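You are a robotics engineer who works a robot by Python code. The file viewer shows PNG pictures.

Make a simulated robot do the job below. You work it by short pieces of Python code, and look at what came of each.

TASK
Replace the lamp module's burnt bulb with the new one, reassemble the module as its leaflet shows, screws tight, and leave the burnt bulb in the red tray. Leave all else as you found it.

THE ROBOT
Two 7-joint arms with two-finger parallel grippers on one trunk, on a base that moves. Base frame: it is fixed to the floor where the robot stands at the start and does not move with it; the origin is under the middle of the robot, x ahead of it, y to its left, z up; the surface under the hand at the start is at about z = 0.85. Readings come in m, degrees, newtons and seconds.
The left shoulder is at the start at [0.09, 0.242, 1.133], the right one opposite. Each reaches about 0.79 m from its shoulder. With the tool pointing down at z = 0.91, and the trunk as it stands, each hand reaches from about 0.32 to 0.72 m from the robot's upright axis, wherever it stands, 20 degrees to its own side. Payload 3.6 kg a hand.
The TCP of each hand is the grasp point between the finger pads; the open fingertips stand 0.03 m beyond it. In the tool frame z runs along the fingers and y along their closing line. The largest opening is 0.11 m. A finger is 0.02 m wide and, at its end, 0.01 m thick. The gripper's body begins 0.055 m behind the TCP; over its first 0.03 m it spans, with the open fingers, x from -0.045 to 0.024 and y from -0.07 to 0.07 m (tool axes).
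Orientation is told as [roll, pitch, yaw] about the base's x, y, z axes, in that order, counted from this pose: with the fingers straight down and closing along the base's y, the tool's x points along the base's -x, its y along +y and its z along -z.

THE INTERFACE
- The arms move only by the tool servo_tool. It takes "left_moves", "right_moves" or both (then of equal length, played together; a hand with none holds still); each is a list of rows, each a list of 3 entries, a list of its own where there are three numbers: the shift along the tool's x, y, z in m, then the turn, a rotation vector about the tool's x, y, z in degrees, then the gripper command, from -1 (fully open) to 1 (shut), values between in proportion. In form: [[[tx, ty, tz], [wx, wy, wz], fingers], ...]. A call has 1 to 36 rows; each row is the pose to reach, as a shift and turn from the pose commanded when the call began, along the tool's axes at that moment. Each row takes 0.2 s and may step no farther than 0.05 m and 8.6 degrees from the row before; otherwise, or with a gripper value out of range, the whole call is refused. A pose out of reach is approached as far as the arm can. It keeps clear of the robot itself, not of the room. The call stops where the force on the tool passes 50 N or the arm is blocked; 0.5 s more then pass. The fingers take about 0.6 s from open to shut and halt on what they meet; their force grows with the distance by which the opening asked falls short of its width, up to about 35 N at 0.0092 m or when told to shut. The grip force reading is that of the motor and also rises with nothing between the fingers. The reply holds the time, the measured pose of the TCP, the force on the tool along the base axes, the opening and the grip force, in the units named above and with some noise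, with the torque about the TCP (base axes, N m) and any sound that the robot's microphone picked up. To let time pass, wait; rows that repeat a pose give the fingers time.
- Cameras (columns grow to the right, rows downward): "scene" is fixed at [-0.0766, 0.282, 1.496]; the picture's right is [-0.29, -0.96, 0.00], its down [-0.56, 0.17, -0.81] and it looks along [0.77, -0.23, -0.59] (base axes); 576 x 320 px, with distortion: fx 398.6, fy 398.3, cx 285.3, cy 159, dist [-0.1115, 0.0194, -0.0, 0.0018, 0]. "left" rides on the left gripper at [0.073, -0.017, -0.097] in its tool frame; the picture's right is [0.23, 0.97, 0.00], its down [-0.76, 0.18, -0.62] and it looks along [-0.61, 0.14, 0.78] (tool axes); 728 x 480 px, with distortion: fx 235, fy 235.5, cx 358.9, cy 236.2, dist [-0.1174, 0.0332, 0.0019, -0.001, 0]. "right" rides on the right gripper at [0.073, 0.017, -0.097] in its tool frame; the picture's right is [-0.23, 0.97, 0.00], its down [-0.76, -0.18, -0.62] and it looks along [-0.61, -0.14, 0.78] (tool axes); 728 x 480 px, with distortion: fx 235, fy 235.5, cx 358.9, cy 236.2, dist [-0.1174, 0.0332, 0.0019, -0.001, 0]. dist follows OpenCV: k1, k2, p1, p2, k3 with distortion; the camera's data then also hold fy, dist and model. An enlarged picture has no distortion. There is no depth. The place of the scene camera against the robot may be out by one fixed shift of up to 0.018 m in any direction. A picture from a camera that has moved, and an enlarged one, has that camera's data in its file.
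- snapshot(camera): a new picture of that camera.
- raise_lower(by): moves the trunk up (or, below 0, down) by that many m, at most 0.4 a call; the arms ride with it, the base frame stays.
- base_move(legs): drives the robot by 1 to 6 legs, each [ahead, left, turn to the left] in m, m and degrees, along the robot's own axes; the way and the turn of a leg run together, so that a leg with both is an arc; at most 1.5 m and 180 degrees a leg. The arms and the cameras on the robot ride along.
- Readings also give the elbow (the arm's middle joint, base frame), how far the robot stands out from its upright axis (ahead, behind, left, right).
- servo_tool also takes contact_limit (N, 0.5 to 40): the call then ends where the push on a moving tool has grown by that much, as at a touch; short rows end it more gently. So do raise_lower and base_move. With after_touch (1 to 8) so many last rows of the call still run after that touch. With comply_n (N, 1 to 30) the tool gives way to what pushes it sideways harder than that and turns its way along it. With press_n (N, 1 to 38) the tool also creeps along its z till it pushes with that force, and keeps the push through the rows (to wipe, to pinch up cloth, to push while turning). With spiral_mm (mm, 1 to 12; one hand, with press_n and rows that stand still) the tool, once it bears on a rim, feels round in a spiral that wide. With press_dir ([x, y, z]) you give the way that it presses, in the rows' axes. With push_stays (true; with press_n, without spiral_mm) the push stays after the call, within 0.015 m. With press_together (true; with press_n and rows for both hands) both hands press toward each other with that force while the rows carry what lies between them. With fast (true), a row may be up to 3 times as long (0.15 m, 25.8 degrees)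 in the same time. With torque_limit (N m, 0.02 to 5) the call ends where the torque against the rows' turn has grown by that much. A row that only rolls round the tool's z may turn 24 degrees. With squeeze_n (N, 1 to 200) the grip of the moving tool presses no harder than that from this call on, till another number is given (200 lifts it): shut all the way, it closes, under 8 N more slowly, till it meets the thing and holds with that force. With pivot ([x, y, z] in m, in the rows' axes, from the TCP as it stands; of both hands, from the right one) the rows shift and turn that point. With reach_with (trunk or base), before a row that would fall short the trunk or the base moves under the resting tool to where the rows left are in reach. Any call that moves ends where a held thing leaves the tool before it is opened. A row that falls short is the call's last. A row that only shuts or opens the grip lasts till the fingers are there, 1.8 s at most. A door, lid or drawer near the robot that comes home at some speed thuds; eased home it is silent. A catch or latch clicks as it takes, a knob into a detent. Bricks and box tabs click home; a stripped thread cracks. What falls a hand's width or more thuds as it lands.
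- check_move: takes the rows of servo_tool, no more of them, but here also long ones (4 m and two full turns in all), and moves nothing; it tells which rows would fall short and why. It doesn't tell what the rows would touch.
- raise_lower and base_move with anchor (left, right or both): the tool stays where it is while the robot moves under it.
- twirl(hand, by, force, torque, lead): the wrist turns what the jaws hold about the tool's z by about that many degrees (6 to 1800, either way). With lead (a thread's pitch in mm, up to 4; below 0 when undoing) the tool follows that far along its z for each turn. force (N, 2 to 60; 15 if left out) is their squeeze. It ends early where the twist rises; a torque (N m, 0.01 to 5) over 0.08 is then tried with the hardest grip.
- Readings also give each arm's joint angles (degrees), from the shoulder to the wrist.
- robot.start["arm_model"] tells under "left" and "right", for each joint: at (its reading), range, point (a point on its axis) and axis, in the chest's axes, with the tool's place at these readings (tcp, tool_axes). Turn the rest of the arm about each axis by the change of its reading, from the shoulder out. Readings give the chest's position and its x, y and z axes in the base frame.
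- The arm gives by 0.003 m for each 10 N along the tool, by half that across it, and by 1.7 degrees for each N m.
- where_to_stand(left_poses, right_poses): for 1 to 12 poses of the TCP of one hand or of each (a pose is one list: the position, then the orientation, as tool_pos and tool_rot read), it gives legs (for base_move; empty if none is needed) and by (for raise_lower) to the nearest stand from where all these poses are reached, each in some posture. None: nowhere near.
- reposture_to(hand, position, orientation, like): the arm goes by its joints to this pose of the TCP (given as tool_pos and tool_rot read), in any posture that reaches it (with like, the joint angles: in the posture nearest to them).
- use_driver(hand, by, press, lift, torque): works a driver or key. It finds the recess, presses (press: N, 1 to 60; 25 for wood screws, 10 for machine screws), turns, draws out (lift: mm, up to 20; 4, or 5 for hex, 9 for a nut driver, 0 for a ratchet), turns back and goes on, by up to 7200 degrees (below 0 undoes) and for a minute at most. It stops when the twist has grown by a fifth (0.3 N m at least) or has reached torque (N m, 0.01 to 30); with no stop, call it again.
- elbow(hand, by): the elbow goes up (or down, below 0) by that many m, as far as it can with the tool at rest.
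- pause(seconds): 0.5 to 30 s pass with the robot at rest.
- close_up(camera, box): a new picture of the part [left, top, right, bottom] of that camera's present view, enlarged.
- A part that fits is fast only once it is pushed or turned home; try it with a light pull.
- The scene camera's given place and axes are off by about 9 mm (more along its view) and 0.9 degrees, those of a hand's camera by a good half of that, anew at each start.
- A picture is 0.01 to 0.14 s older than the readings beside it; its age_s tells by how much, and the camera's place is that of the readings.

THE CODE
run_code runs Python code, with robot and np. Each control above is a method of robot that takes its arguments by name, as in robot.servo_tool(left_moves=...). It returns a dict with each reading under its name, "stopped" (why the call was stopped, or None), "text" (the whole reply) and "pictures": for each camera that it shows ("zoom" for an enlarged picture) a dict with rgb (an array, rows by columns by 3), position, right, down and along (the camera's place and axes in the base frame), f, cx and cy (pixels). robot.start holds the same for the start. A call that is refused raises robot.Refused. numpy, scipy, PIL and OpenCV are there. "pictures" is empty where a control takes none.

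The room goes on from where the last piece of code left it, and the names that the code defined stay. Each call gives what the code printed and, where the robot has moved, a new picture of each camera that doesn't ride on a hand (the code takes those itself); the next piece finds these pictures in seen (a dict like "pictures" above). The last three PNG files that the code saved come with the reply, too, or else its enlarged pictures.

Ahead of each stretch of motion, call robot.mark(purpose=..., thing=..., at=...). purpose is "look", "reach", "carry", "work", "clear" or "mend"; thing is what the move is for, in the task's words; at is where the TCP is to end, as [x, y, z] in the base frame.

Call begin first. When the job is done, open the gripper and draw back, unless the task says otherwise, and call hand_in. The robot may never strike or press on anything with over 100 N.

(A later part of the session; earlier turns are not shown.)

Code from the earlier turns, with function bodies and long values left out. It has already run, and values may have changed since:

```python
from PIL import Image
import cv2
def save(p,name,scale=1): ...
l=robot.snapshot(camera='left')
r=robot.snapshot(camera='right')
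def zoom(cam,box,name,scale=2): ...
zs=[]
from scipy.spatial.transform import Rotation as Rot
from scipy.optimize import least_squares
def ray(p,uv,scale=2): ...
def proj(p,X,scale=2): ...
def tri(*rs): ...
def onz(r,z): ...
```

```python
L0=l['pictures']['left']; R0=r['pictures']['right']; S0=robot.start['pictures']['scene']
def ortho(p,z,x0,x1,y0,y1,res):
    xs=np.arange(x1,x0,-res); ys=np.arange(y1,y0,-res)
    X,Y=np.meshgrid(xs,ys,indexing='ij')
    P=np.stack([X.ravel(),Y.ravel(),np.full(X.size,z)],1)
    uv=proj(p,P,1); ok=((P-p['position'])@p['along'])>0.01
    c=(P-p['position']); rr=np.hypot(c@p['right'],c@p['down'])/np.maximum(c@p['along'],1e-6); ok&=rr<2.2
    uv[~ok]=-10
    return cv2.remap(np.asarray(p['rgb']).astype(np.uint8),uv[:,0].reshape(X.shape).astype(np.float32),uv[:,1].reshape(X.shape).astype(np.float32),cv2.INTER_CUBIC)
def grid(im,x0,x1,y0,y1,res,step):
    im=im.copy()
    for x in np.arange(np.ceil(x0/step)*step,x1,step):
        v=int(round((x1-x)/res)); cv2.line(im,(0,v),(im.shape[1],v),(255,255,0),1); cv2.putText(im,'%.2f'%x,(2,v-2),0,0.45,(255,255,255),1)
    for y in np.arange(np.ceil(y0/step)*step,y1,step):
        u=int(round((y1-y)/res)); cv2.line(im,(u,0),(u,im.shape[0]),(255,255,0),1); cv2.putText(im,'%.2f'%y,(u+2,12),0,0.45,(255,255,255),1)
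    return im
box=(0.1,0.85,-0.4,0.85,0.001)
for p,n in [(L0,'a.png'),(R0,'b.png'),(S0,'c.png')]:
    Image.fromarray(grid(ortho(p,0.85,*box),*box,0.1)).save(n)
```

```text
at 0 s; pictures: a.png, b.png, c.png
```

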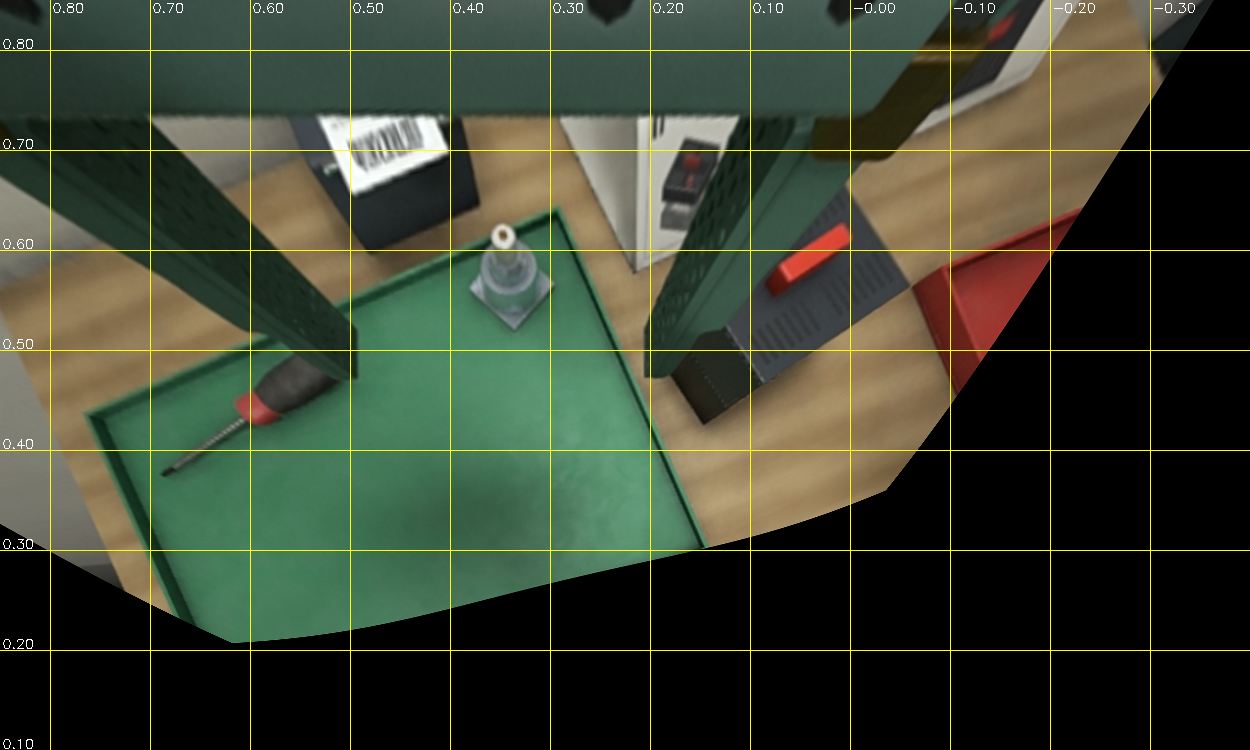

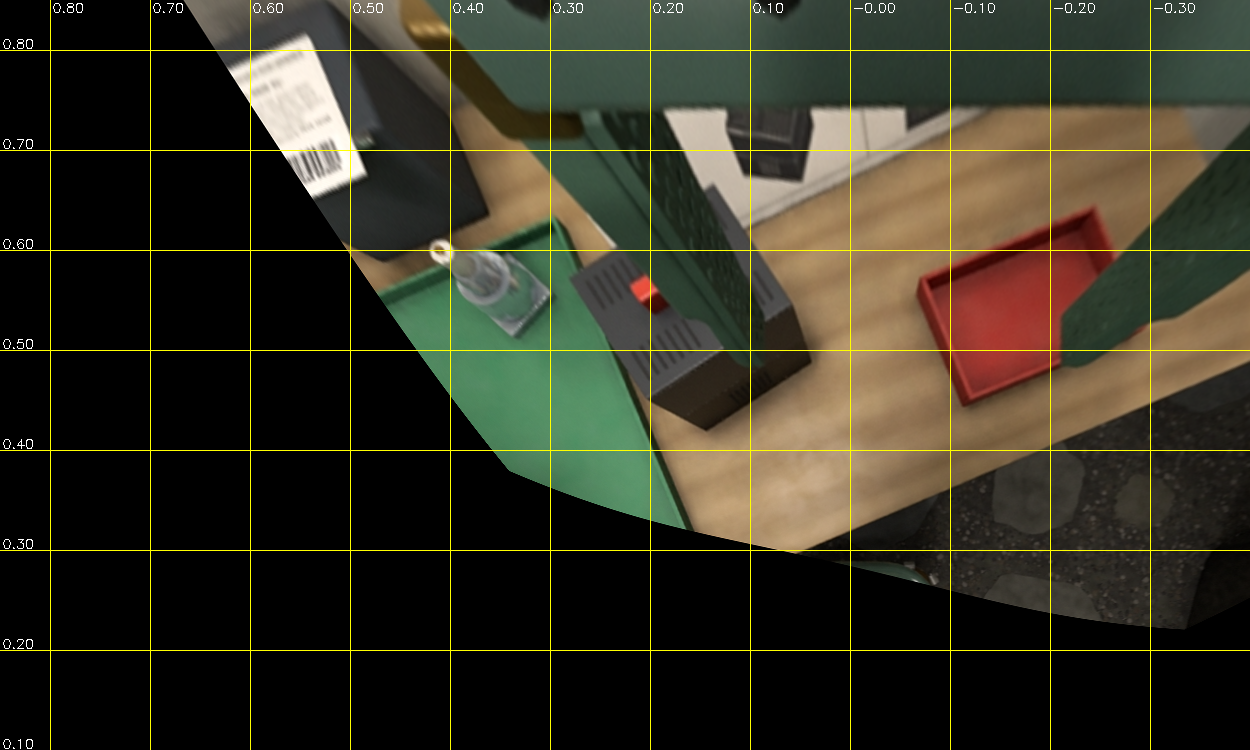

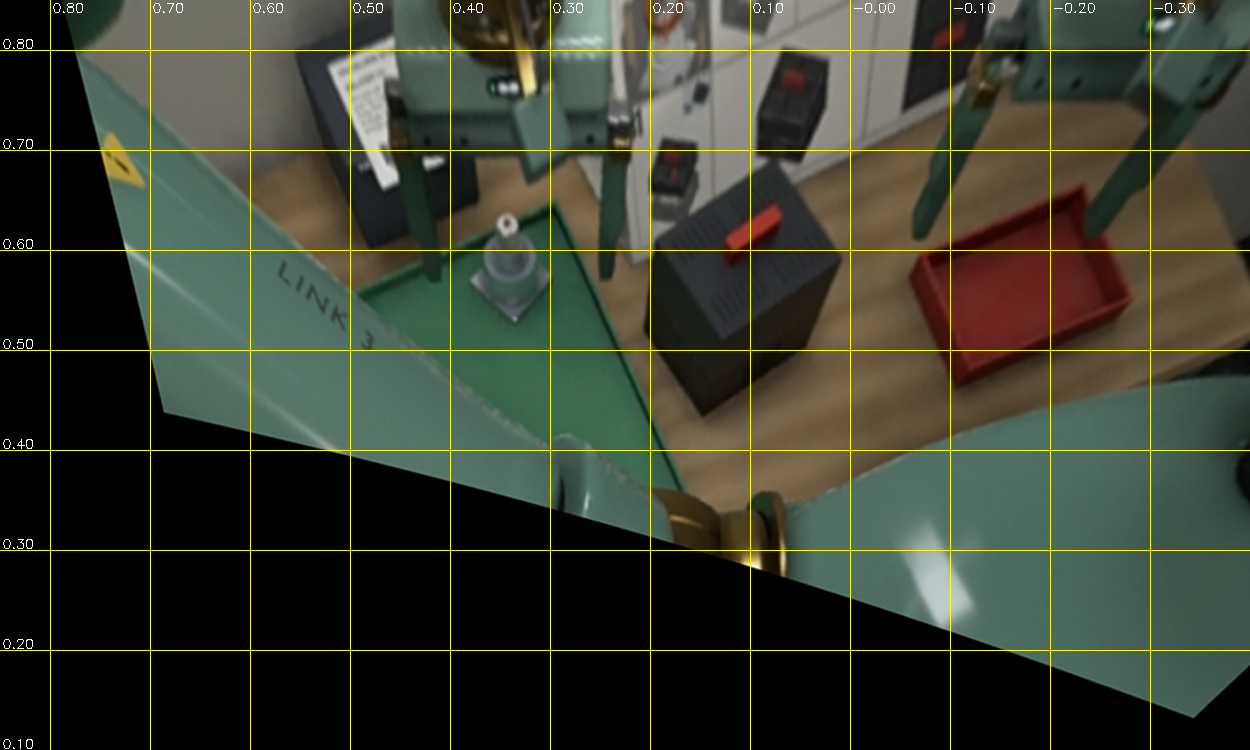

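```python
R_0=np.diag([-1.,1,-1])
def rpy2R(rpy): return Rot.from_euler('xyz',rpy,degrees=True).as_matrix()@R_0
def R2rpy(R): return Rot.from_matrix(R@R_0.T).as_euler('xyz',degrees=True)
def camR(p):
    M=np.stack([p['right'],p['down'],p['along']],1); U,_,V=np.linalg.svd(M); return U@V
st=robot.start
for h,p in (('left',L0),('right',R0)):
    R=rpy2R(st[h+'_tool_rot']); t=np.array(st[h+'_tool_pos'])
    print(h,st[h+'_tool_rot'],t,R.T@(p['position']-t)); print(R.T@camR(p))
for h,zi,s in (('left',12,-1),('left',7,1),('right',11,1),('right',13,-1)):
    R=rpy2R(st[h+'_tool_rot']); t=np.array(st[h+'_tool_pos'])
    print(h,s,proj(zs[zi],[t+R@[0.01,s*0.055,0.03],t+R@[-0.01,s*0.055,0.03]]).round(0).tolist())
print({k:v for k,v in l.items() if k not in('pictures',)})
print(onz(ray(L0,(325,5),1.5),0.86))
```

```text
left [0.0, 0.0, 0.2] [0.3946 0.3122 1.0576] [ 0.0732 -0.0163 -0.0969]
[[ 0.2254 -0.762  -0.6071]
 [ 0.9743  0.1762  0.1406]
 [-0.0001 -0.6231  0.7821]]
right [0.0, 0.2, 0.0] [ 0.4109 -0.0259  1.0669] [ 0.0732  0.0166 -0.0974]
[[-0.2274 -0.761  -0.6076]
 [ 0.9738 -0.1777 -0.1419]
 [ 0.     -0.6239  0.7815]]
left -1 [[1224.0, 399.0], [1226.0, 563.0]]
left 1 [[38.0, 486.0], [-54.0, 656.0]]
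right 1 [[249.0, 482.0], [248.0, 632.0]]
right -1 [[498.0, 402.0], [585.0, 562.0]]
{'stopped': None, 'text': 'taken', 'taken': ''}
[0.3046 0.1529 0.86  ]
at 0 s; pictures: none, as the robot has not moved
```

```python
for h in ('left','right'):
    for i in range(4):
        p=robot.snapshot(camera=h)['pictures'][h]; print(h,p['position'],p['right'],p['along'])
c=robot.check_move(left_moves=[[[0,0,0],[0,0,0],-1]]); print(c)
zs.append(zoom('left',[400,170,540,300],'a.png'))
zs.append(zoom('left',[170,150,310,290],'b.png'))
```

```text
left [0.3215 0.2956 1.1545] [-0.2288  0.9735  0.0001] [ 0.6066  0.1427 -0.7821]
left [0.3215 0.2956 1.1545] [-0.2288  0.9735  0.0001] [ 0.6066  0.1427 -0.7821]
left [0.3215 0.2956 1.1545] [-0.2288  0.9735  0.0001] [ 0.6066  0.1427 -0.7821]
left [0.3215 0.2956 1.1545] [-0.2288  0.9735  0.0001] [ 0.6066  0.1427 -0.7821]
right [ 0.338  -0.0093  1.1646] [ 0.2274  0.9738 -0.0008] [ 0.6049 -0.1419 -0.7836]
right [ 0.338  -0.0093  1.1646] [ 0.2274  0.9738 -0.0008] [ 0.6049 -0.1419 -0.7836]
right [ 0.338  -0.0093  1.1646] [ 0.2274  0.9738 -0.0008] [ 0.6049 -0.1419 -0.7836]
right [ 0.338  -0.0093  1.1646] [ 0.2274  0.9738 -0.0008] [ 0.6049 -0.1419 -0.7836]
{'stopped': None, 'text': 'every row is in reach', 'every row is in reach': '', 'pictures': {}}
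at 0 s; pictures: scene, a.png, b.png
```

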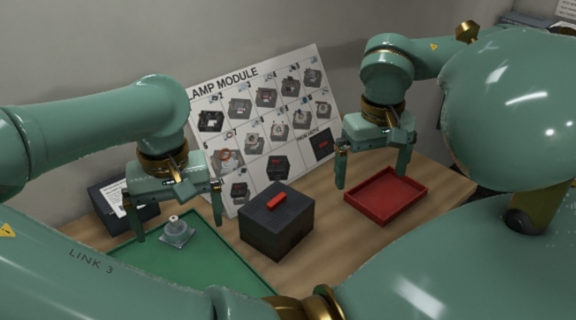

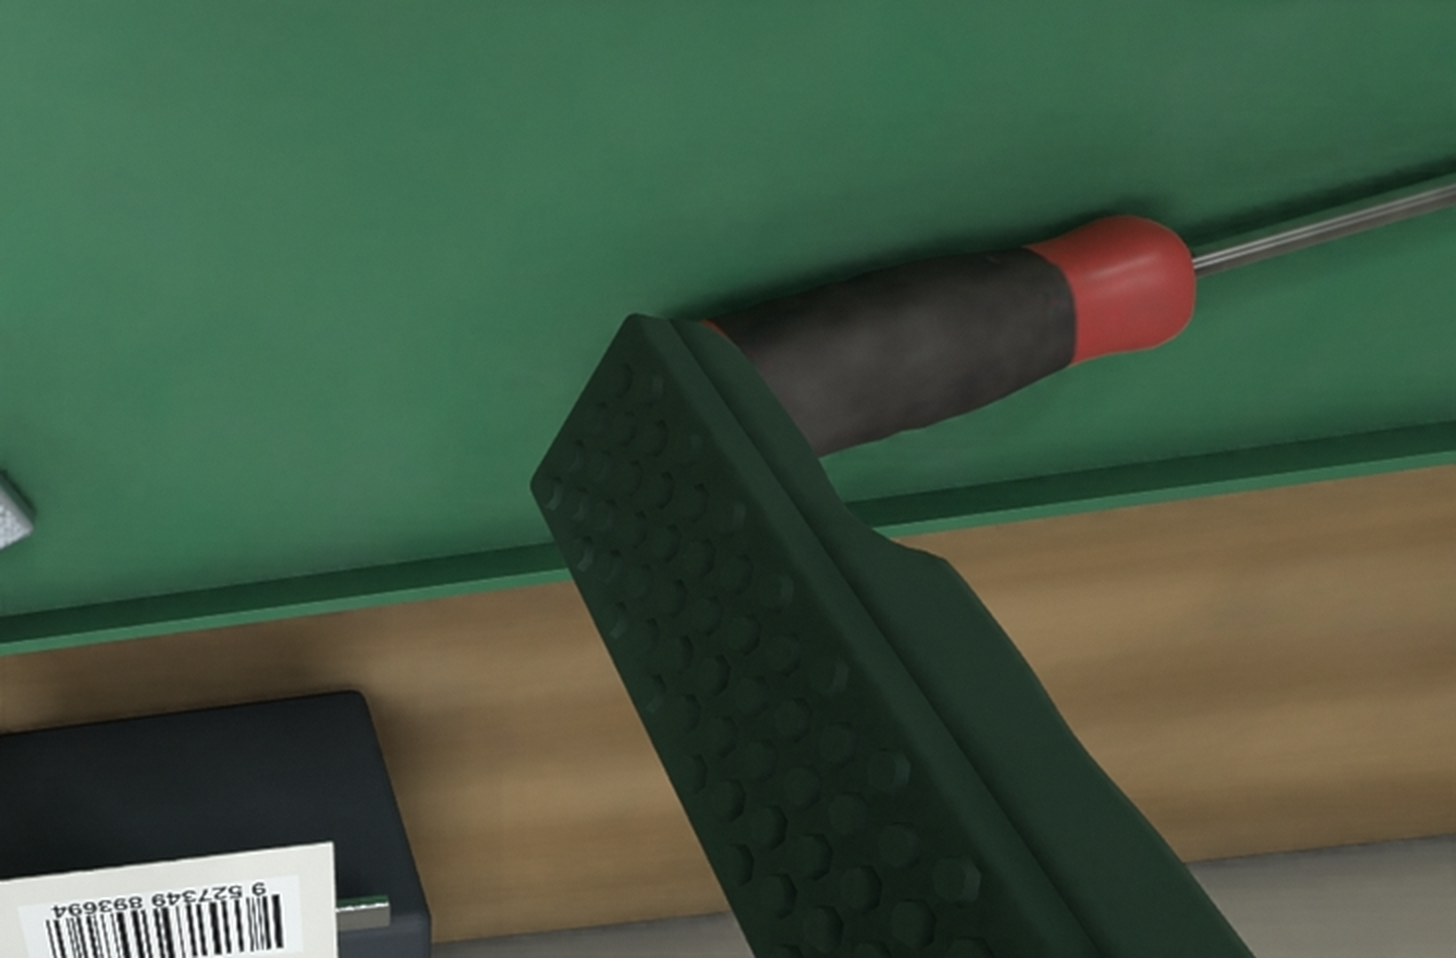

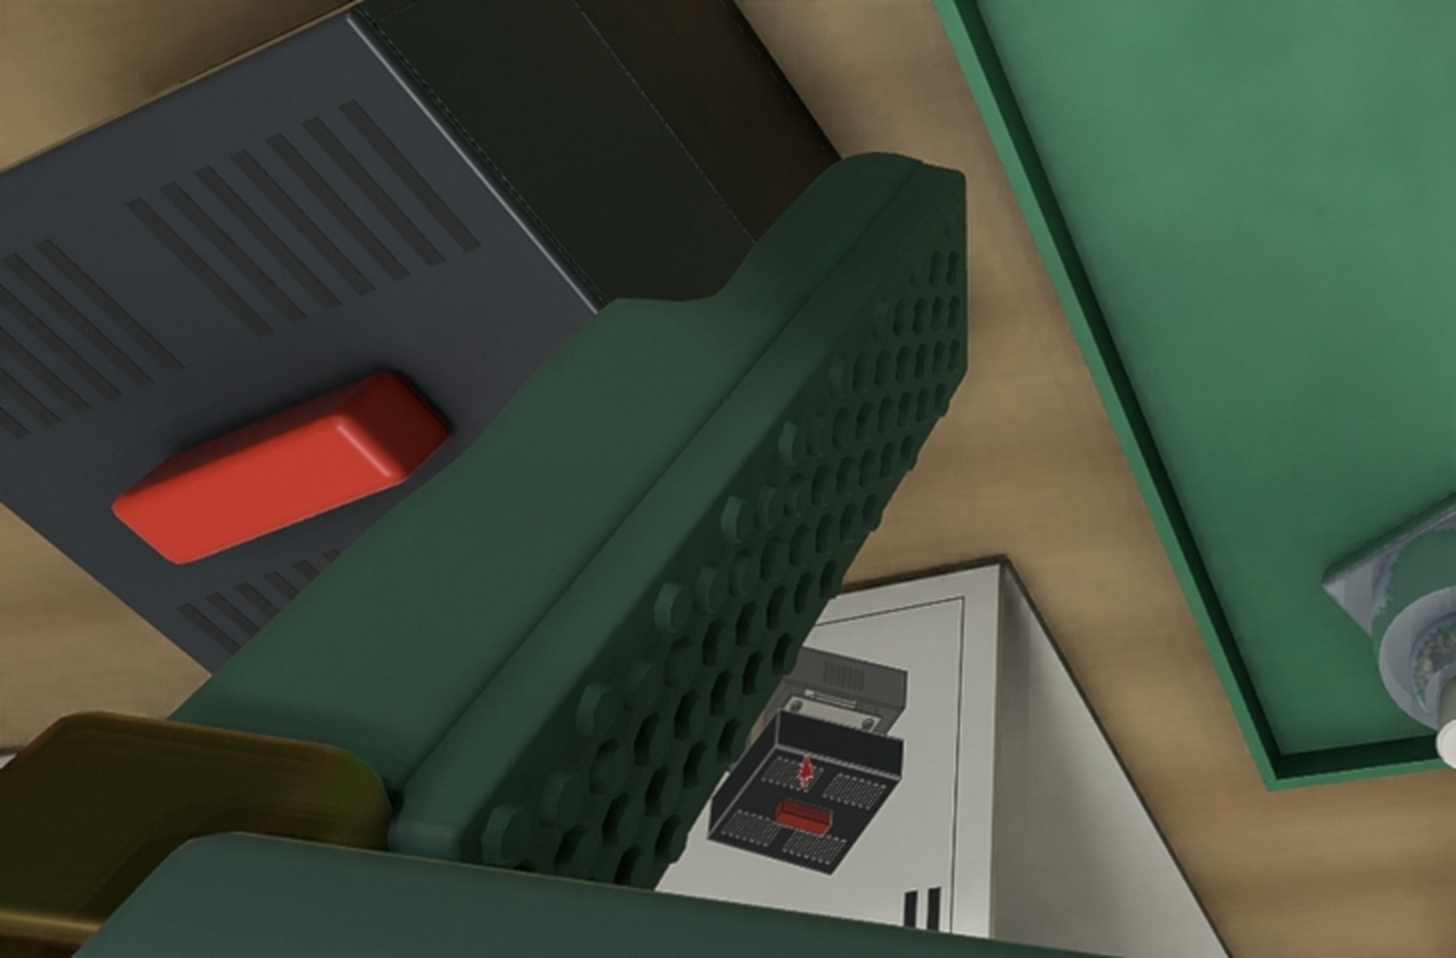

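```python
S={k:v for k,v in robot.start.items() if k not in('pictures','arm_model')}
grip={'left':-1.0,'right':-1.0}
def upd(res):
    for k,v in res.items():
        if k not in('pictures',): S[k]=v
    return res
def pose(h): return np.array(S[h+'_tool_pos'],float),rpy2R(S[h+'_tool_rot'])
def g2c(g): return float(np.clip(1-2*g/0.11,-1,1))
def Y(yaw,roll=0,pitch=0): return rpy2R([roll,pitch,yaw])
def dense(h,wps,blend=0.03,start=None):
    # wps: (pos,R,gap or None); returns dense samples with rounded corners
    p0,R0_=start if start is not None else pose(h)
    P=[p0];Rs=[R0_];G=[grip[h]]
    for w in wps:
        P.append(np.array(w[0],float)); Rs.append(Rs[-1] if w[1] is None else w[1]); G.append(G[-1] if len(w)<3 or w[2] is None else g2c(w[2]))
    rv=[Rot.from_matrix(Rs[i].T@Rs[i+1]).as_rotvec() for i in range(len(P)-1)]
    Ln=np.array([max(np.linalg.norm(P[i+1]-P[i]),np.degrees(np.linalg.norm(rv[i]))*0.045/8,1e-4) for i in range(len(P)-1)])
    cum=np.r_[0,np.cumsum(Ln)]
    def lin(s):
        i=int(np.clip(np.searchsorted(cum,s,side='right')-1,0,len(Ln)-1)); u=(s-cum[i])/Ln[i]
        return P[i]+u*(P[i+1]-P[i]),Rs[i]@Rot.from_rotvec(u*rv[i]).as_matrix(),G[i]+u*(G[i+1]-G[i])
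    def at(s):
        for k in range(1,len(P)-1):
            b=min(blend,Ln[k-1]/2,Ln[k]/2)
            if abs(s-cum[k])<b:
                u=(s-cum[k]+b)/(2*b); a=lin(cum[k]-b+u*b); c=lin(cum[k]+u*b)
                return a[0]+u*(c[0]-a[0]),a[1]@Rot.from_rotvec(u*Rot.from_matrix(a[1].T@c[1]).as_rotvec()).as_matrix(),a[2]+u*(c[2]-a[2])
        return lin(s)
    return at,cum[-1],p0,R0_
def prof(n,acc=0.3):
    t=(np.arange(n)+0.5)/n; v=np.minimum(1,np.minimum(t,1-t)/acc); s=np.cumsum(v); return s/s[-1]
def mkrows(d,n,acc=0.3):
    at,Lt,p0,R0_=d; rows=[]
    for u in prof(n,acc):
        p,R,g=at(u*Lt)
        rows.append([(R0_.T@(p-p0)).tolist(),np.degrees(Rot.from_matrix(R0_.T@R).as_rotvec()).tolist(),float(np.clip(g,-1,1))])
    return rows
def plan(left=None,right=None,step=0.04,blend=0.03,nmin=2,hold=0,acc=0.3):
    ds={h:dense(h,w,blend) for h,w in(('left',left),('right',right)) if w}
    n=max(nmin,max(int(np.ceil(d[1]/step/(1-acc))) for d in ds.values()))
    out={}
    for h,d in ds.items():
        r_=mkrows(d,n,acc); out[h+'_moves']=r_+[r_[-1]]*hold
    return out
def show(res,hs=('left','right')):
    print('t',res.get('time'),'stopped:',res.get('stopped'))
    for h in hs:
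        print(h,'pos',res.get(h+'_tool_pos'),'rot',res.get(h+'_tool_rot'),'F',res.get(h+'_ft_force'),'T',res.get(h+'_torque'),'gap',res.get(h+'_finger_gap'),'gf',res.get(h+'_grip_force'),'q',res.get(h+'_joint angles'))
    known=('time','trunk travel','robot x','stands out','chest','left_','right_')
    for ln in res['text'].split('\n'):
        if not ln.startswith(known) or 'mean' in ln: print('  |',ln)
def go(left=None,right=None,step=0.04,blend=0.03,nmin=2,hold=0,acc=0.3,quiet=False,**kw):
    mv=plan(left,right,step,blend,nmin,hold,acc)
    res=upd(robot.servo_tool(**mv,**kw))
    for k,v in mv.items(): grip[k[:-6]]=v[-1][2]
    if not quiet: show(res,[k[:-6] for k in mv])
    return res
def chk(left=None,right=None,**kw):
    mv=plan(left,right,**kw); print(len(list(mv.values())[0]),robot.check_move(**mv)['text'])
chk(left=[([0.505,0.124,1.02],Y(-56.5),0.045)],right=[([0.42,-0.09,1.05],Y(0,48))])
chk(left=[([0.505,0.124,1.02],Y(-56.5),0.045),([0.505,0.124,0.92],Y(-56.5),0.045)])
```

```text
12 left hand would fall short: row 11, 12 (row 11: joint 1, 2 at its end (1 is at the shoulder); short by 0.008 m and 2.0 degrees; another posture of the arm reaches the last pose; with reach_with the robot looks for a place from which the rows are in reach)
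15 left hand would fall short: row 11, 12, 13, 14, 15 (row 11: joint 1, 2 at its end (1 is at the shoulder); short by 0.03 m and 2.0 degrees; another posture of the arm reaches the last pose; with reach_with the robot looks for a place from which the rows are in reach)
at 0 s; pictures: scene
```

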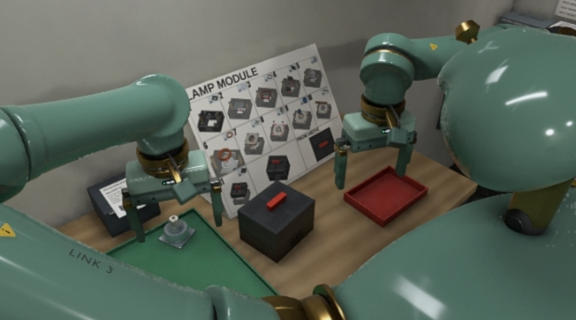

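```python
AM=robot.start['arm_model']
def chest():
    return np.array(S['chest position'],float),np.array(S['chest axes'],float).T
def fk(h,q,ch=None,full=False):
    m=AM[h]; R=np.eye(3); t=np.zeros(3); pts=[]; axs=[]
    for i in range(7):
        a=np.array(m['axis'][i]); a=a/np.linalg.norm(a); p=np.array(m['point'][i])
        pts.append(R@p+t); axs.append(R@a)
        Ri=Rot.from_rotvec(a*np.radians(q[i]-m['at'][i])).as_matrix()
        t=t+R@(p-Ri@p); R=R@Ri
    cp,cR=ch if ch is not None else chest()
    P=cp+cR@(R@np.array(m['tcp'])+t); RR=cR@R@np.array(m['tool_axes']).T
    if full: return P,RR,[cp+cR@x for x in pts],[cR@x for x in axs]
    return P,RR
for h in('left','right'):
    P,RR,pts,axs=fk(h,S[h+'_joint angles'],full=True); print(P,R2rpy(RR)); print(np.array(pts))
def ik(h,p,R,q0,ch=None,w=1e-4):
    lo,hi=np.array(AM[h]['range']).T
    q0=np.clip(np.array(q0,float),lo+0.01,hi-0.01)
    def f(q):
        P,RR=fk(h,q,ch); return np.r_[(P-p)*10,Rot.from_matrix(R.T@RR).as_rotvec(),w*np.radians(q-q0)]
    s=least_squares(f,q0,bounds=(lo,hi),x_scale=30,max_nfev=60)
    return s.x,np.linalg.norm(s.fun[:6])
def postures(h,p,R,n=40,seed=0,ch=None):
    rng=np.random.default_rng(seed); lo,hi=np.array(AM[h]['range']).T; out=[]
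    for i in range(n):
        q,e=ik(h,np.array(p),R,rng.uniform(lo,hi),ch)
        if e<3e-3: out.append((q,fk(h,q,ch,True)[2][3],np.min(np.minimum(q-lo,hi-q))))
    out.sort(key=lambda x:(np.sign(x[0][5]),x[1][2]))
    for q,e,m in out: print(q.round(0),e.round(3),round(m))
    return out
o=postures('left',[0.505,0.124,0.94],Y(-56.5),60)
```

```text
[0.3958 0.3131 1.058 ] [-0.0158 -0.1215  0.1007]
[[0.0915 0.1742 1.1333]
 [0.0915 0.2423 1.1333]
 [0.1071 0.3168 1.1877]
 [0.1717 0.4839 1.316 ]
 [0.2569 0.4396 1.3043]
 [0.3954 0.3132 1.248 ]
 [0.3956 0.3132 1.193 ]]
[ 0.4119 -0.0253  1.0678] [ 0.0719  0.0225 -0.0844]
[[ 0.0916 -0.1731  1.1333]
 [ 0.0915 -0.2412  1.1332]
 [ 0.1715 -0.2705  1.1718]
 [ 0.3677 -0.3116  1.2634]
 [ 0.3999 -0.2206  1.2697]
 [ 0.4119 -0.0255  1.2578]
 [ 0.4119 -0.0255  1.2028]]
[  73.   23.  -52.  100.  138. -162.   78.] [0.36  0.343 1.007] 2
[  73.   23.  -53.  100.  137. -160.   77.] [0.361 0.344 1.009] 4
[  76.   25.  -56.  100.  133. -152.   71.] [0.363 0.351 1.02 ] 12
[  78.   26.  -59.  100.  130. -147.   68.] [0.364 0.356 1.03 ] 17
[  79.   27.  -61.  100.  129. -144.   66.] [0.365 0.359 1.035] 20
[  82.   28.  -65.  100.  128. -138.   62.] [0.367 0.365 1.049] 26
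[  87.   30.  -72.  100.  126. -129.   57.] [0.369 0.373 1.071] 35
[  95.   31.  -82.  100.  125. -117.   51.] [0.372 0.38  1.106] 39
[  96.   31.  -84.  100.  125. -116.   50.] [0.372 0.38  1.111] 39
[ 106.   31.  -96.  100.  125. -103.   44.] [0.372 0.38  1.152] 39
[ 117.   29. -112.  100.  128.  -88.   36.] [0.369 0.369 1.202] 35
[ 135.   18. -136.  100.  139.  -65.   20.] [0.356 0.321 1.282] 11
[  79.   27.  -61.  100. -164.  143.  132.] [0.365 0.36  1.037] 0
[  80.   27.  -62.  100. -162.  142.  134.] [0.366 0.361 1.04 ] 2
[ 101.   32.  -90.  100. -126.  109.  157.] [0.372 0.381 1.131] 15
[ 131.   21. -131.  100.  -83.   69.  166.] [0.36  0.334 1.267] 6
[ 138.   14. -142.  100.  -68.   59.  162.] [0.351 0.302 1.298] 5
at 0 s; pictures: none, as the robot has not moved
```

```python
def simj(h,q1,n=11):
    q0=np.array(S[h+'_joint angles'])
    for u in np.linspace(0,1,n):
        P,RR,pts,_=fk(h,q0+u*(np.array(q1)-q0),full=True); print(round(u,1),P.round(3),'z',RR[:,2].round(2),'elbow',pts[3].round(2),'wrist',pts[5].round(2))
for tgt,yaw,like in [([0.505,0.124,1.03],-56.5,[110,31,-96,105,125,-103,44]),([0.47,0.19,1.06],-45,[125,31,-110,110,135,-90,44])]:
    q,e=ik('left',np.array(tgt),Y(yaw),like); print(q.round(1),e); simj('left',q)
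```

```text
[ 115.2   30.8  -92.7   97.8  139.7 -113.4   47.8] 1.4762813669891159e-06
0.0 [0.396 0.313 1.058] z [ 0. -0. -1.] elbow [0.17 0.48 1.32] wrist [0.4  0.31 1.25]
0.1 [0.396 0.361 1.062] z [ 0.06 -0.1  -0.99] elbow [0.13 0.52 1.28] wrist [0.38 0.38 1.25]
0.2 [0.395 0.388 1.05 ] z [ 0.1  -0.22 -0.97] elbow [0.11 0.54 1.23] wrist [0.38 0.43 1.23]
0.3 [0.401 0.393 1.029] z [ 0.12 -0.35 -0.93] elbow [0.1  0.55 1.18] wrist [0.38 0.46 1.21]
0.4 [0.415 0.376 1.008] z [ 0.11 -0.46 -0.88] elbow [0.12 0.55 1.13] wrist [0.4  0.46 1.18]
0.5 [0.436 0.339 0.992] z [ 0.06 -0.53 -0.84] elbow [0.16 0.55 1.1 ] wrist [0.42 0.44 1.15]
0.6 [0.457 0.29  0.986] z [-0.01 -0.56 -0.83] elbow [0.21 0.53 1.08] wrist [0.46 0.4  1.14]
0.7 [0.474 0.237 0.99 ] z [-0.08 -0.51 -0.85] elbow [0.26 0.5  1.08] wrist [0.49 0.33 1.15]
0.8 [0.486 0.187 0.999] z [-0.12 -0.4  -0.91] elbow [0.31 0.46 1.1 ] wrist [0.51 0.26 1.17]
0.9 [0.495 0.148 1.012] z [-0.1  -0.23 -0.97] elbow [0.35 0.42 1.15] wrist [0.51 0.19 1.2 ]
1.0 [0.505 0.124 1.03 ] z [-0. -0. -1.] elbow [0.37 0.38 1.2 ] wrist [0.51 0.12 1.22]
[ 133.1   42.  -108.7  108.2  145.8 -104.3   49.3] 1.4347168444570436e-06
0.0 [0.396 0.313 1.058] z [ 0. -0. -1.] elbow [0.17 0.48 1.32] wrist [0.4  0.31 1.25]
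0.1 [0.391 0.358 1.064] z [ 0.06 -0.1  -0.99] elbow [0.13 0.51 1.29] wrist [0.38 0.38 1.25]
0.2 [0.386 0.382 1.056] z [ 0.11 -0.22 -0.97] elbow [0.1  0.54 1.24] wrist [0.37 0.42 1.24]
0.3 [0.389 0.384 1.04 ] z [ 0.13 -0.35 -0.93] elbow [0.09 0.55 1.19] wrist [0.36 0.45 1.22]
0.4 [0.4   0.365 1.025] z [ 0.12 -0.47 -0.88] elbow [0.11 0.55 1.15] wrist [0.38 0.45 1.19]
0.5 [0.416 0.33  1.016] z [ 0.07 -0.54 -0.84] elbow [0.14 0.55 1.12] wrist [0.4  0.43 1.17]
0.6 [0.431 0.287 1.015] z [ 0.   -0.56 -0.83] elbow [0.19 0.54 1.11] wrist [0.43 0.39 1.17]
0.7 [0.443 0.244 1.02 ] z [-0.06 -0.52 -0.85] elbow [0.24 0.52 1.12] wrist [0.46 0.34 1.18]
0.8 [0.451 0.209 1.029] z [-0.1  -0.4  -0.91] elbow [0.28 0.49 1.15] wrist [0.47 0.29 1.2 ]
0.9 [0.459 0.19  1.041] z [-0.08 -0.23 -0.97] elbow [0.3  0.46 1.2 ] wrist [0.47 0.23 1.23]
1.0 [0.47 0.19 1.06] z [-0. -0. -1.] elbow [0.31 0.43 1.26] wrist [0.47 0.19 1.25]
at 0 s; pictures: none, as the robot has not moved
```

```python
for p_,R_ in [([0.42,-0.09,1.05],Y(0,48)),([0.505,0.124,1.07],Y(30))]:
    q,e=ik('right',np.array(p_),R_,S['right_joint angles']); print(q.round(0),e)
robot.mark(purpose='clear',thing='room over the lamp module',at=[0.42,-0.09,1.05])
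go(right=[([0.42,-0.09,1.05],Y(0,48))])
robot.mark(purpose='reach',thing="lamp module's cover",at=[0.505,0.124,0.968])
res=upd(robot.reposture_to(hand='left',position=[0.495,0.135,1.04],orientation=[0,0,-56.5],like=[112,31,-92,100,137,-113,48])); show(res)
```

```text
[ 106.   57.  -86.  125.  -79.   59. -135.] 1.3103431161242584e-06
[ 128.  -14. -105.   58.  -90.  101. -172.] 0.07059158942308508
t 2.5 stopped: None
right pos [0.4199, -0.09, 1.05] rot [48.0, 0.0, -0.3] F [0.3, -0.1, 0.1] T [0.01, 0.0, 0.0] gap 0.1098 gf 0.1 q [96.4, 55.9, -75.2, 124.4, -85.1, 65.8, -133.5]
  | right joints allow a turn about the tool's z of: [310.0, -30.0]
t 6.5 stopped: None
left pos [0.4943, 0.1345, 1.0404] rot [0.0, -0.2, -56.5] F [0.7, 0.5, -0.3] T [0.01, 0.01, 0.03] gap 0.1099 gf 0.1 q [117.4, 33.4, -92.5, 100.6, 142.1, -114.6, 48.7]
right pos [0.4199, -0.0901, 1.0502] rot [47.8, 0.0, -0.1] F [-0.2, -0.1, 1.4] T [0.0, 0.02, 0.0] gap 0.1098 gf 0.1 q [97.4, 55.9, -75.3, 124.5, -84.8, 65.9, -133.2]
at 7 s; pictures: scene
```

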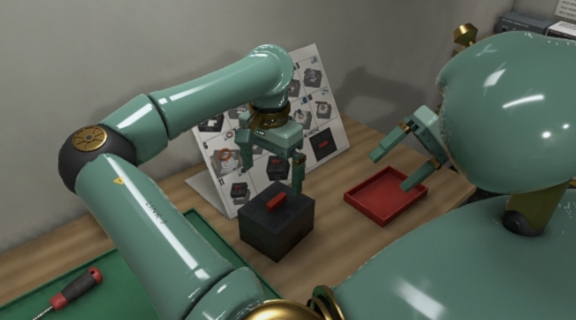

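```python
PICS={}
def snap(h,name=None,file=None,scale=1.5):
    p=robot.snapshot(camera=h)['pictures'][h]; p['cam']=h
    if name: PICS[name]=p
    if file: save(p,file,scale)
    return p
def zm(h,box,name,file,scale=2):
    p=robot.close_up(camera=h,box=[int(round(b)) for b in box])['pictures']['zoom']; p['cam']=h; PICS[name]=p
    if file: save(p,file,scale)
    return p
def zat(h,X,w,name,file,scale=2):
    p=snap(h); u,v=proj(corr(p) if 'corr' in globals() else p,np.array(X,float),1)[0]; H,W=np.asarray(p['rgb']).shape[:2]
    hh=w*H/W; u=np.clip(u,w/2,W-w/2); v=np.clip(v,hh/2,H-hh/2)
    return zm(h,[u-w/2,v-hh/2,u+w/2,v+hh/2],name,file,scale)
for i,c in {6:'scene',7:'left',8:'left',9:'scene',10:'scene',11:'right',12:'left',13:'right',14:'scene',15:'left',16:'left'}.items():
    zs[i]['cam']=c; PICS['z%d'%i]=zs[i]
zat('left',[0.505,0.124,0.925],260,'L1','a.png')
zat('right',[0.505,0.124,0.9],200,'R1','b.png')
zm('scene',[20,250,130,320],'S_drv','c.png')
```

```text
at 7 s; pictures: a.png, b.png, c.png
```

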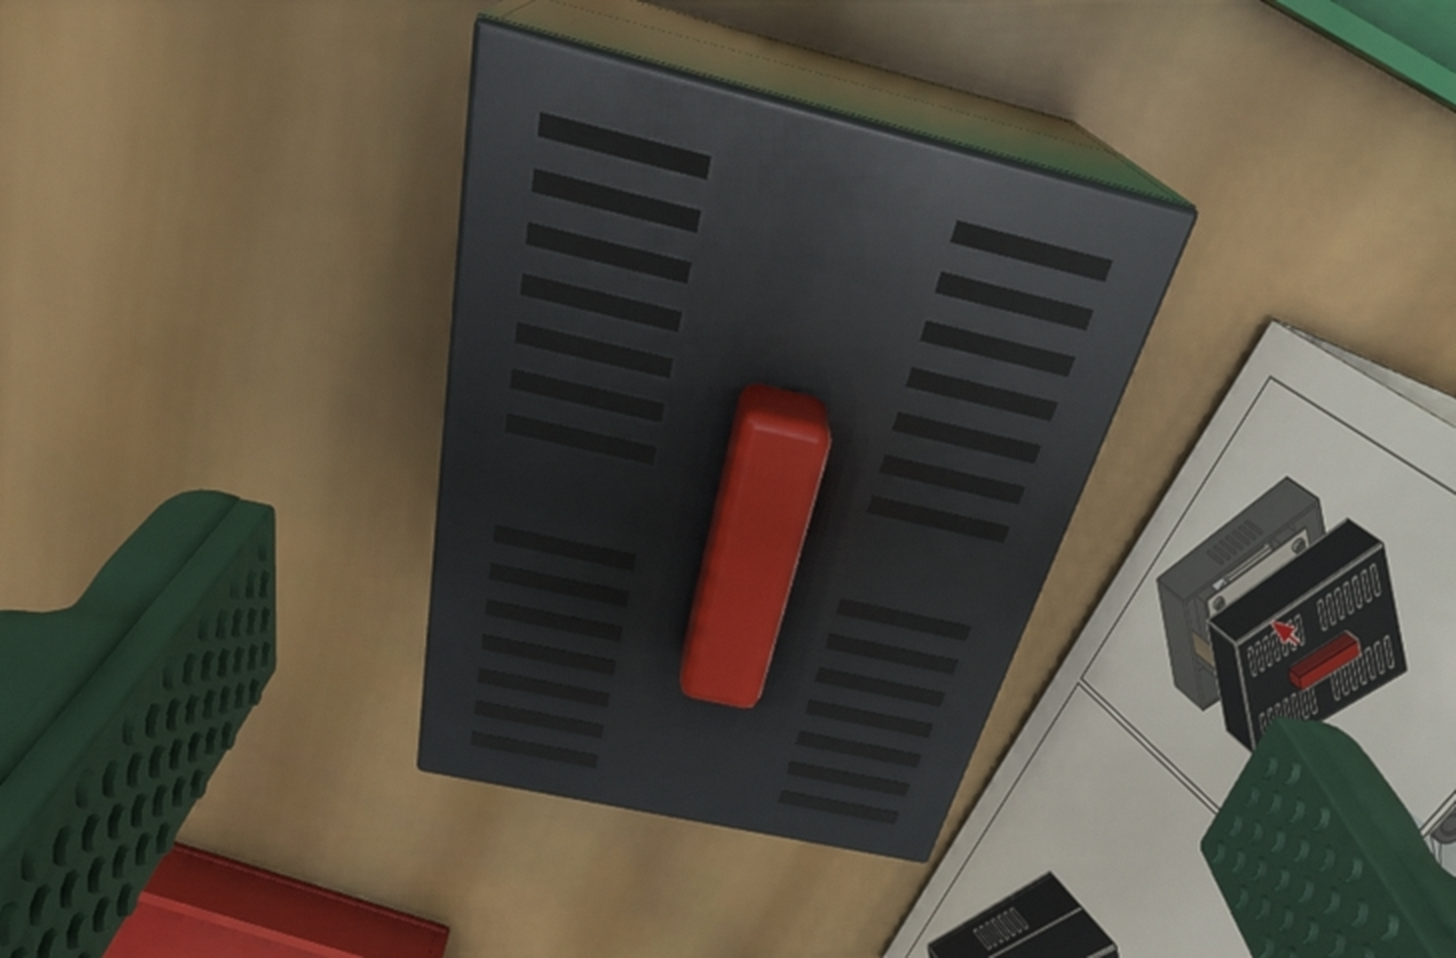

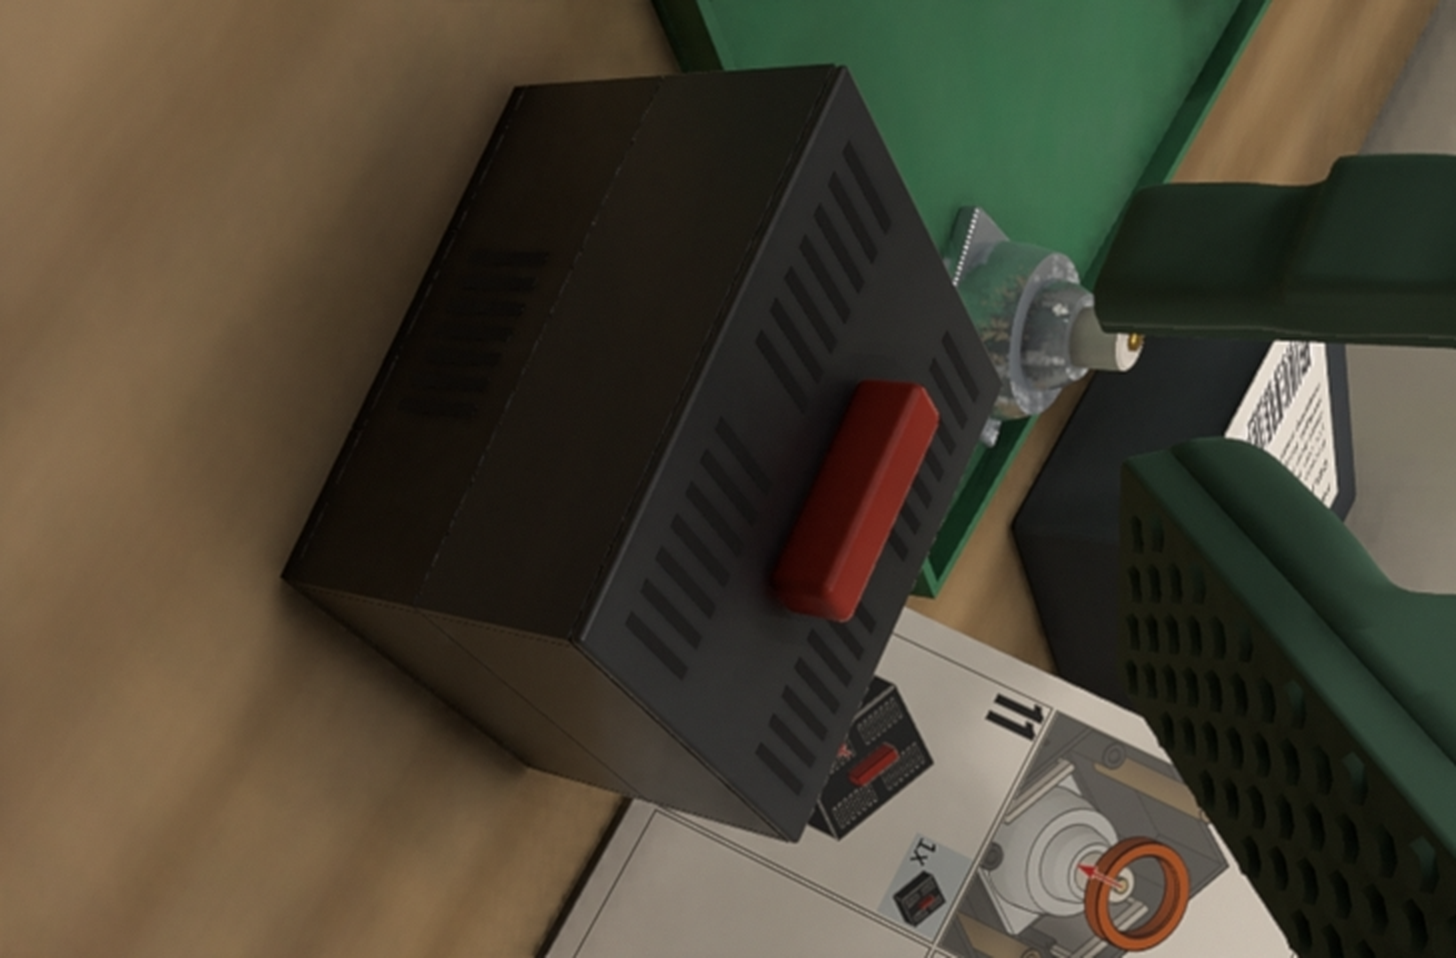

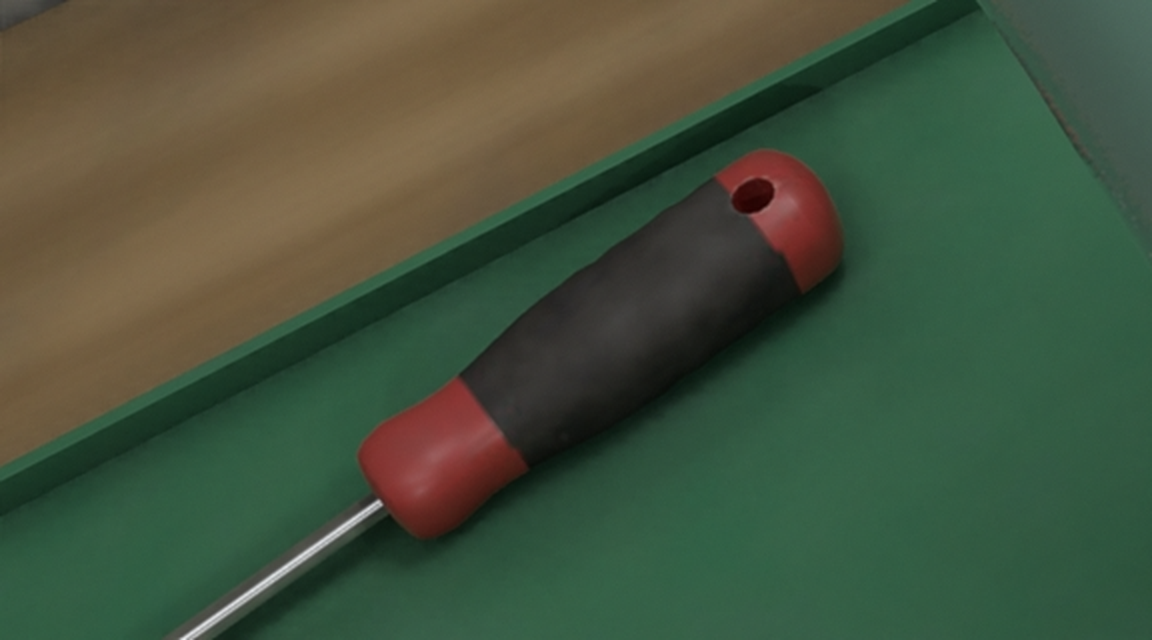

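```python
CAL={'scene':np.zeros(6),'left':np.zeros(6),'right':np.zeros(6)}
def corr(p,cal=None):
    c=(cal or CAL)[p['cam']]; M=camR(p); M2=M@Rot.from_rotvec(c[3:]).as_matrix()
    q={k:v for k,v in p.items()}; q['position']=np.array(p['position'])+M@c[:3]; q['right'],q['down'],q['along']=M2.T
    return q
OBS=[]
def ob(pic,**kw):
    for k,v in kw.items(): OBS.append((pic,k,np.array(v,float)))
ob('z6',A=(557,35),B=(824,179),C=(553,417),D=(277,247),C0=(556,626),D0=(294,453),B0=(812,379))
ob('z11',C=(750,220),D=(925,590),B=(163,663),A=(395,897),C0=(511,136),B0=(83,505),bulb=(1378,583),matc=(906,746))
ob('z12',B=(206,506),C=(717,264),C0=(962,141),LF=(1236,763),T1b=(197,501),T1=(110,545))
ob('z16',LF=(964,597),matc=(1269,791))
ob('z8',bulb=(726,729),matc=(333,802))
ob('z10',bulb=(532,148),matc=(768,26))
ob('z13',T1=(1054,576),T2=(696,185),T4=(549,863),T3=(164,585),T2b=(714,141),T1b=(1053,523))
ob('z14',T1=(197,298),T2=(562,547),T3=(969,257),T4=(608,46),T2b=(549,613),T1b=(191,361))
ob('L1',C=(478,17),D=(1197,210),A=(927,862),B=(418,769),D0=(1075,121),LF=(1271,377))
ob('R1',C=(846,67),B=(579,642),A=(797,842),D=(1002,383),C0=(515,88),B0=(283,577),A0=(528,768),bulb=(1136,340),matc=(934,598))
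def boxpts(m):
    cx,cy,a,Lm,Wm,z0,H=m; u=np.array([np.cos(a),np.sin(a),0]); v=np.array([-np.sin(a),np.cos(a),0]); d={}
    for n,(s,t) in dict(A=(1,1),B=(1,-1),C=(-1,-1),D=(-1,1)).items():
        b=np.array([cx,cy,z0])+s*Lm/2*u+t*Wm/2*v; d[n+'0']=b; d[n]=b+[0,0,H]
    return d
MOD=np.array([0.505,0.124,np.radians(-56.5),0.126,0.108,0.85,0.085]); PTS={}
EXTRA=[]
def bundle(verbose=True):
    global MOD
    names=sorted({k for _,k,_ in OBS}-set(boxpts(MOD)))
    for n in names:
        if n not in PTS:
            rs=[ray(corr(PICS[p]),uv) for p,k,uv in OBS if k==n]; PTS[n]=tri(*rs)[0] if len(rs)>1 else onz(rs[0],0.9)
    pics=sorted({p for p,_,_ in OBS})
    def un(x):
        cal={c:x[6*i:6*i+6] for i,c in enumerate(('scene','left','right'))}; m=x[18:25]
        P=boxpts(m); P.update({n:x[25+3*i:28+3*i] for i,n in enumerate(names)}); return cal,m,P
    def f(x):
        cal,m,P=un(x); cp={p:corr(PICS[p],cal) for p in pics}; r_=[]
        for p,k,uv in OBS:
            c=cp[p]; d=(P[k]-c['position'])@c['along']; mpp=d/(2*c['f'])
            sig=np.hypot(1.5*mpp,0.00025)
            r_+=list((proj(c,P[k])[0]-uv)*mpp/sig)
        r_+=list(cal['scene'][:3]/0.01)+list(cal['scene'][3:]/0.01)
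        for h in('left','right'): r_+=list(cal[h][:3]/0.003)+list(cal[h][3:]/0.006)
        r_.append((m[5]-0.85)/0.003)
        for e in EXTRA: r_+=list(np.atleast_1d(e(cal,m,P)))
        return np.array(r_)
    x0=np.r_[CAL['scene'],CAL['left'],CAL['right'],MOD,np.concatenate([PTS[n] for n in names])]
    s=least_squares(f,x0,x_scale=0.001,loss='soft_l1',f_scale=2)
    cal,m,P=un(s.x); CAL.update(cal); MOD=m; PTS.update(P)
    sd=np.sqrt(np.diag(np.linalg.pinv(s.jac.T@s.jac)))
    if verbose:
        for i,c in enumerate(('scene','left','right')): print(c,(cal[c][:3]*1000).round(2),np.degrees(cal[c][3:]).round(2),'sd',(sd[6*i:6*i+3]*1000).round(2))
        print('MOD',m,np.degrees(m[2]),'sd',sd[18:25]*1000)
        rr=s.fun[:2*len(OBS)].reshape(-1,2); print('rms',np.sqrt((rr**2).mean()))
        for (p,k,uv),e in zip(OBS,rr):
            if np.abs(e).max()>2.5: print('  out',p,k,e.round(1))
    return s
s=bundle()
print({k:v.round(4).tolist() for k,v in PTS.items()})
```

```text
scene [-6.76  3.71  3.27] [-0.01  0.69  0.15] sd [2.13 2.61 3.33]
left [-3.51 -1.13  7.86] [ 0.16 -0.3  -0.1 ] sd [1.1  0.79 0.7 ]
right [2.04 2.32 9.63] [-0.19  0.84  0.  ] sd [0.84 1.29 0.52]
MOD [ 0.5047  0.1237 -0.9842  0.1241  0.1038  0.8507  0.0854] -56.38976706929673 sd [1.2029 0.5823 2.5351 0.6444 0.6001 1.0771 0.5181]
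rms 0.4865039560446652
{'LF': [0.58, 0.2071, 0.8622], 'T1': [0.5627, -0.0581, 0.8739], 'T1b': [0.5631, -0.0586, 0.8511], 'T2': [0.4514, -0.1041, 0.8753], 'T2b': [0.4518, -0.1047, 0.8521], 'T3': [0.5166, -0.2611, 0.8752], 'T4': [0.62, -0.2099, 0.8823], 'bulb': [0.5545, 0.3326, 0.912], 'matc': [0.6282, 0.2881, 0.864], 'A0': [0.5822, 0.1008, 0.8507], 'A': [0.5822, 0.1008, 0.9361], 'B0': [0.4958, 0.0433, 0.8507], 'B': [0.4958, 0.0433, 0.9361], 'C0': [0.4271, 0.1466, 0.8507], 'C': [0.4271, 0.1466, 0.9361], 'D0': [0.5135, 0.2041, 0.8507], 'D': [0.5135, 0.2041, 0.9361]}
at 7 s; pictures: none, as the robot has not moved
```

```python
MS={'left':[],'right':[]}
def addmount(h,p,st_):
    R=rpy2R(st_[h+'_tool_rot']); t=np.array(st_[h+'_tool_pos']); MS[h].append((R.T@(p['position']-t),R.T@camR(p)))
addmount('left',L0,robot.start); addmount('right',R0,robot.start); addmount('left',PICS['L1'],S); addmount('right',PICS['R1'],S)
for h in MS:
    for a,b in MS[h]: print(h,a,b[:,0],b[:,2])
def mount(h):
    sg=np.array([1,-1,1.]); ps=[];Ms=[]
    for hh in MS:
        for a,b in MS[hh]:
            if hh==h: ps.append(a);Ms.append(b)
            else: ps.append(a*sg); Ms.append(np.diag(sg)@b@np.diag([-1,1,1]))
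    return np.mean(ps,0),Rot.from_matrix(np.array(Ms)).mean().as_matrix()
MNT={h:mount(h) for h in MS}; print(MNT)
def toolof(p):
    a,M=MNT[p['cam']]; R=camR(p)@M.T; return np.array(p['position'])-R@a,R
FOB=[('z15',1,(631,312),(530,485)),('z16',-1,(966,172),(968,378)),('z11',1,(257,455),(253,605)),('z13',-1,(392,397),(488,560))]
for n,s_,a,b in FOB:
    t,R=toolof(PICS[n]); c=corr(PICS[n])
    for uv in(a,b):
        o,d=ray(c,uv); o=R.T@(o-t); d=R.T@d; print(n,s_,onz((o,d),0.03)*1000)
```

```text
left [ 0.0732 -0.0163 -0.0969] [ 0.2254  0.9743 -0.0001] [-0.6071  0.1406  0.7821]
left [ 0.0728 -0.0155 -0.0979] [ 0.2261  0.9741 -0.0022] [-0.6053  0.1422  0.7832]
right [ 0.0732  0.0166 -0.0974] [-0.2274  0.9738  0.    ] [-0.6076 -0.1419  0.7815]
right [ 0.0732  0.0174 -0.0975] [-0.2276  0.9738  0.0001] [-0.6069 -0.1419  0.782 ]
{'left': (array([ 0.0731, -0.0165, -0.0974]), array([[ 0.2266, -0.7619, -0.6067],
       [ 0.974 ,  0.1769,  0.1417],
       [-0.0006, -0.623 ,  0.7822]])), 'right': (array([ 0.0731,  0.0165, -0.0974]), array([[-0.2266, -0.7619, -0.6067],
       [ 0.974 , -0.1769, -0.1417],
       [ 0.0006, -0.623 ,  0.7822]]))}
z15 1 [ 9.0911 58.4052 30.    ]
z15 1 [-10.6693  58.577   30.    ]
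z16 -1 [  8.6928 -54.9809  30.    ]
z16 -1 [-11.7428 -54.9208  30.    ]
z11 1 [ 7.2152 56.0266 30.    ]
z11 1 [-11.3434  56.0309  30.    ]
z13 -1 [  6.4196 -58.627   30.    ]
z13 -1 [-12.8999 -58.5299  30.    ]
at 7 s; pictures: none, as the robot has not moved
```

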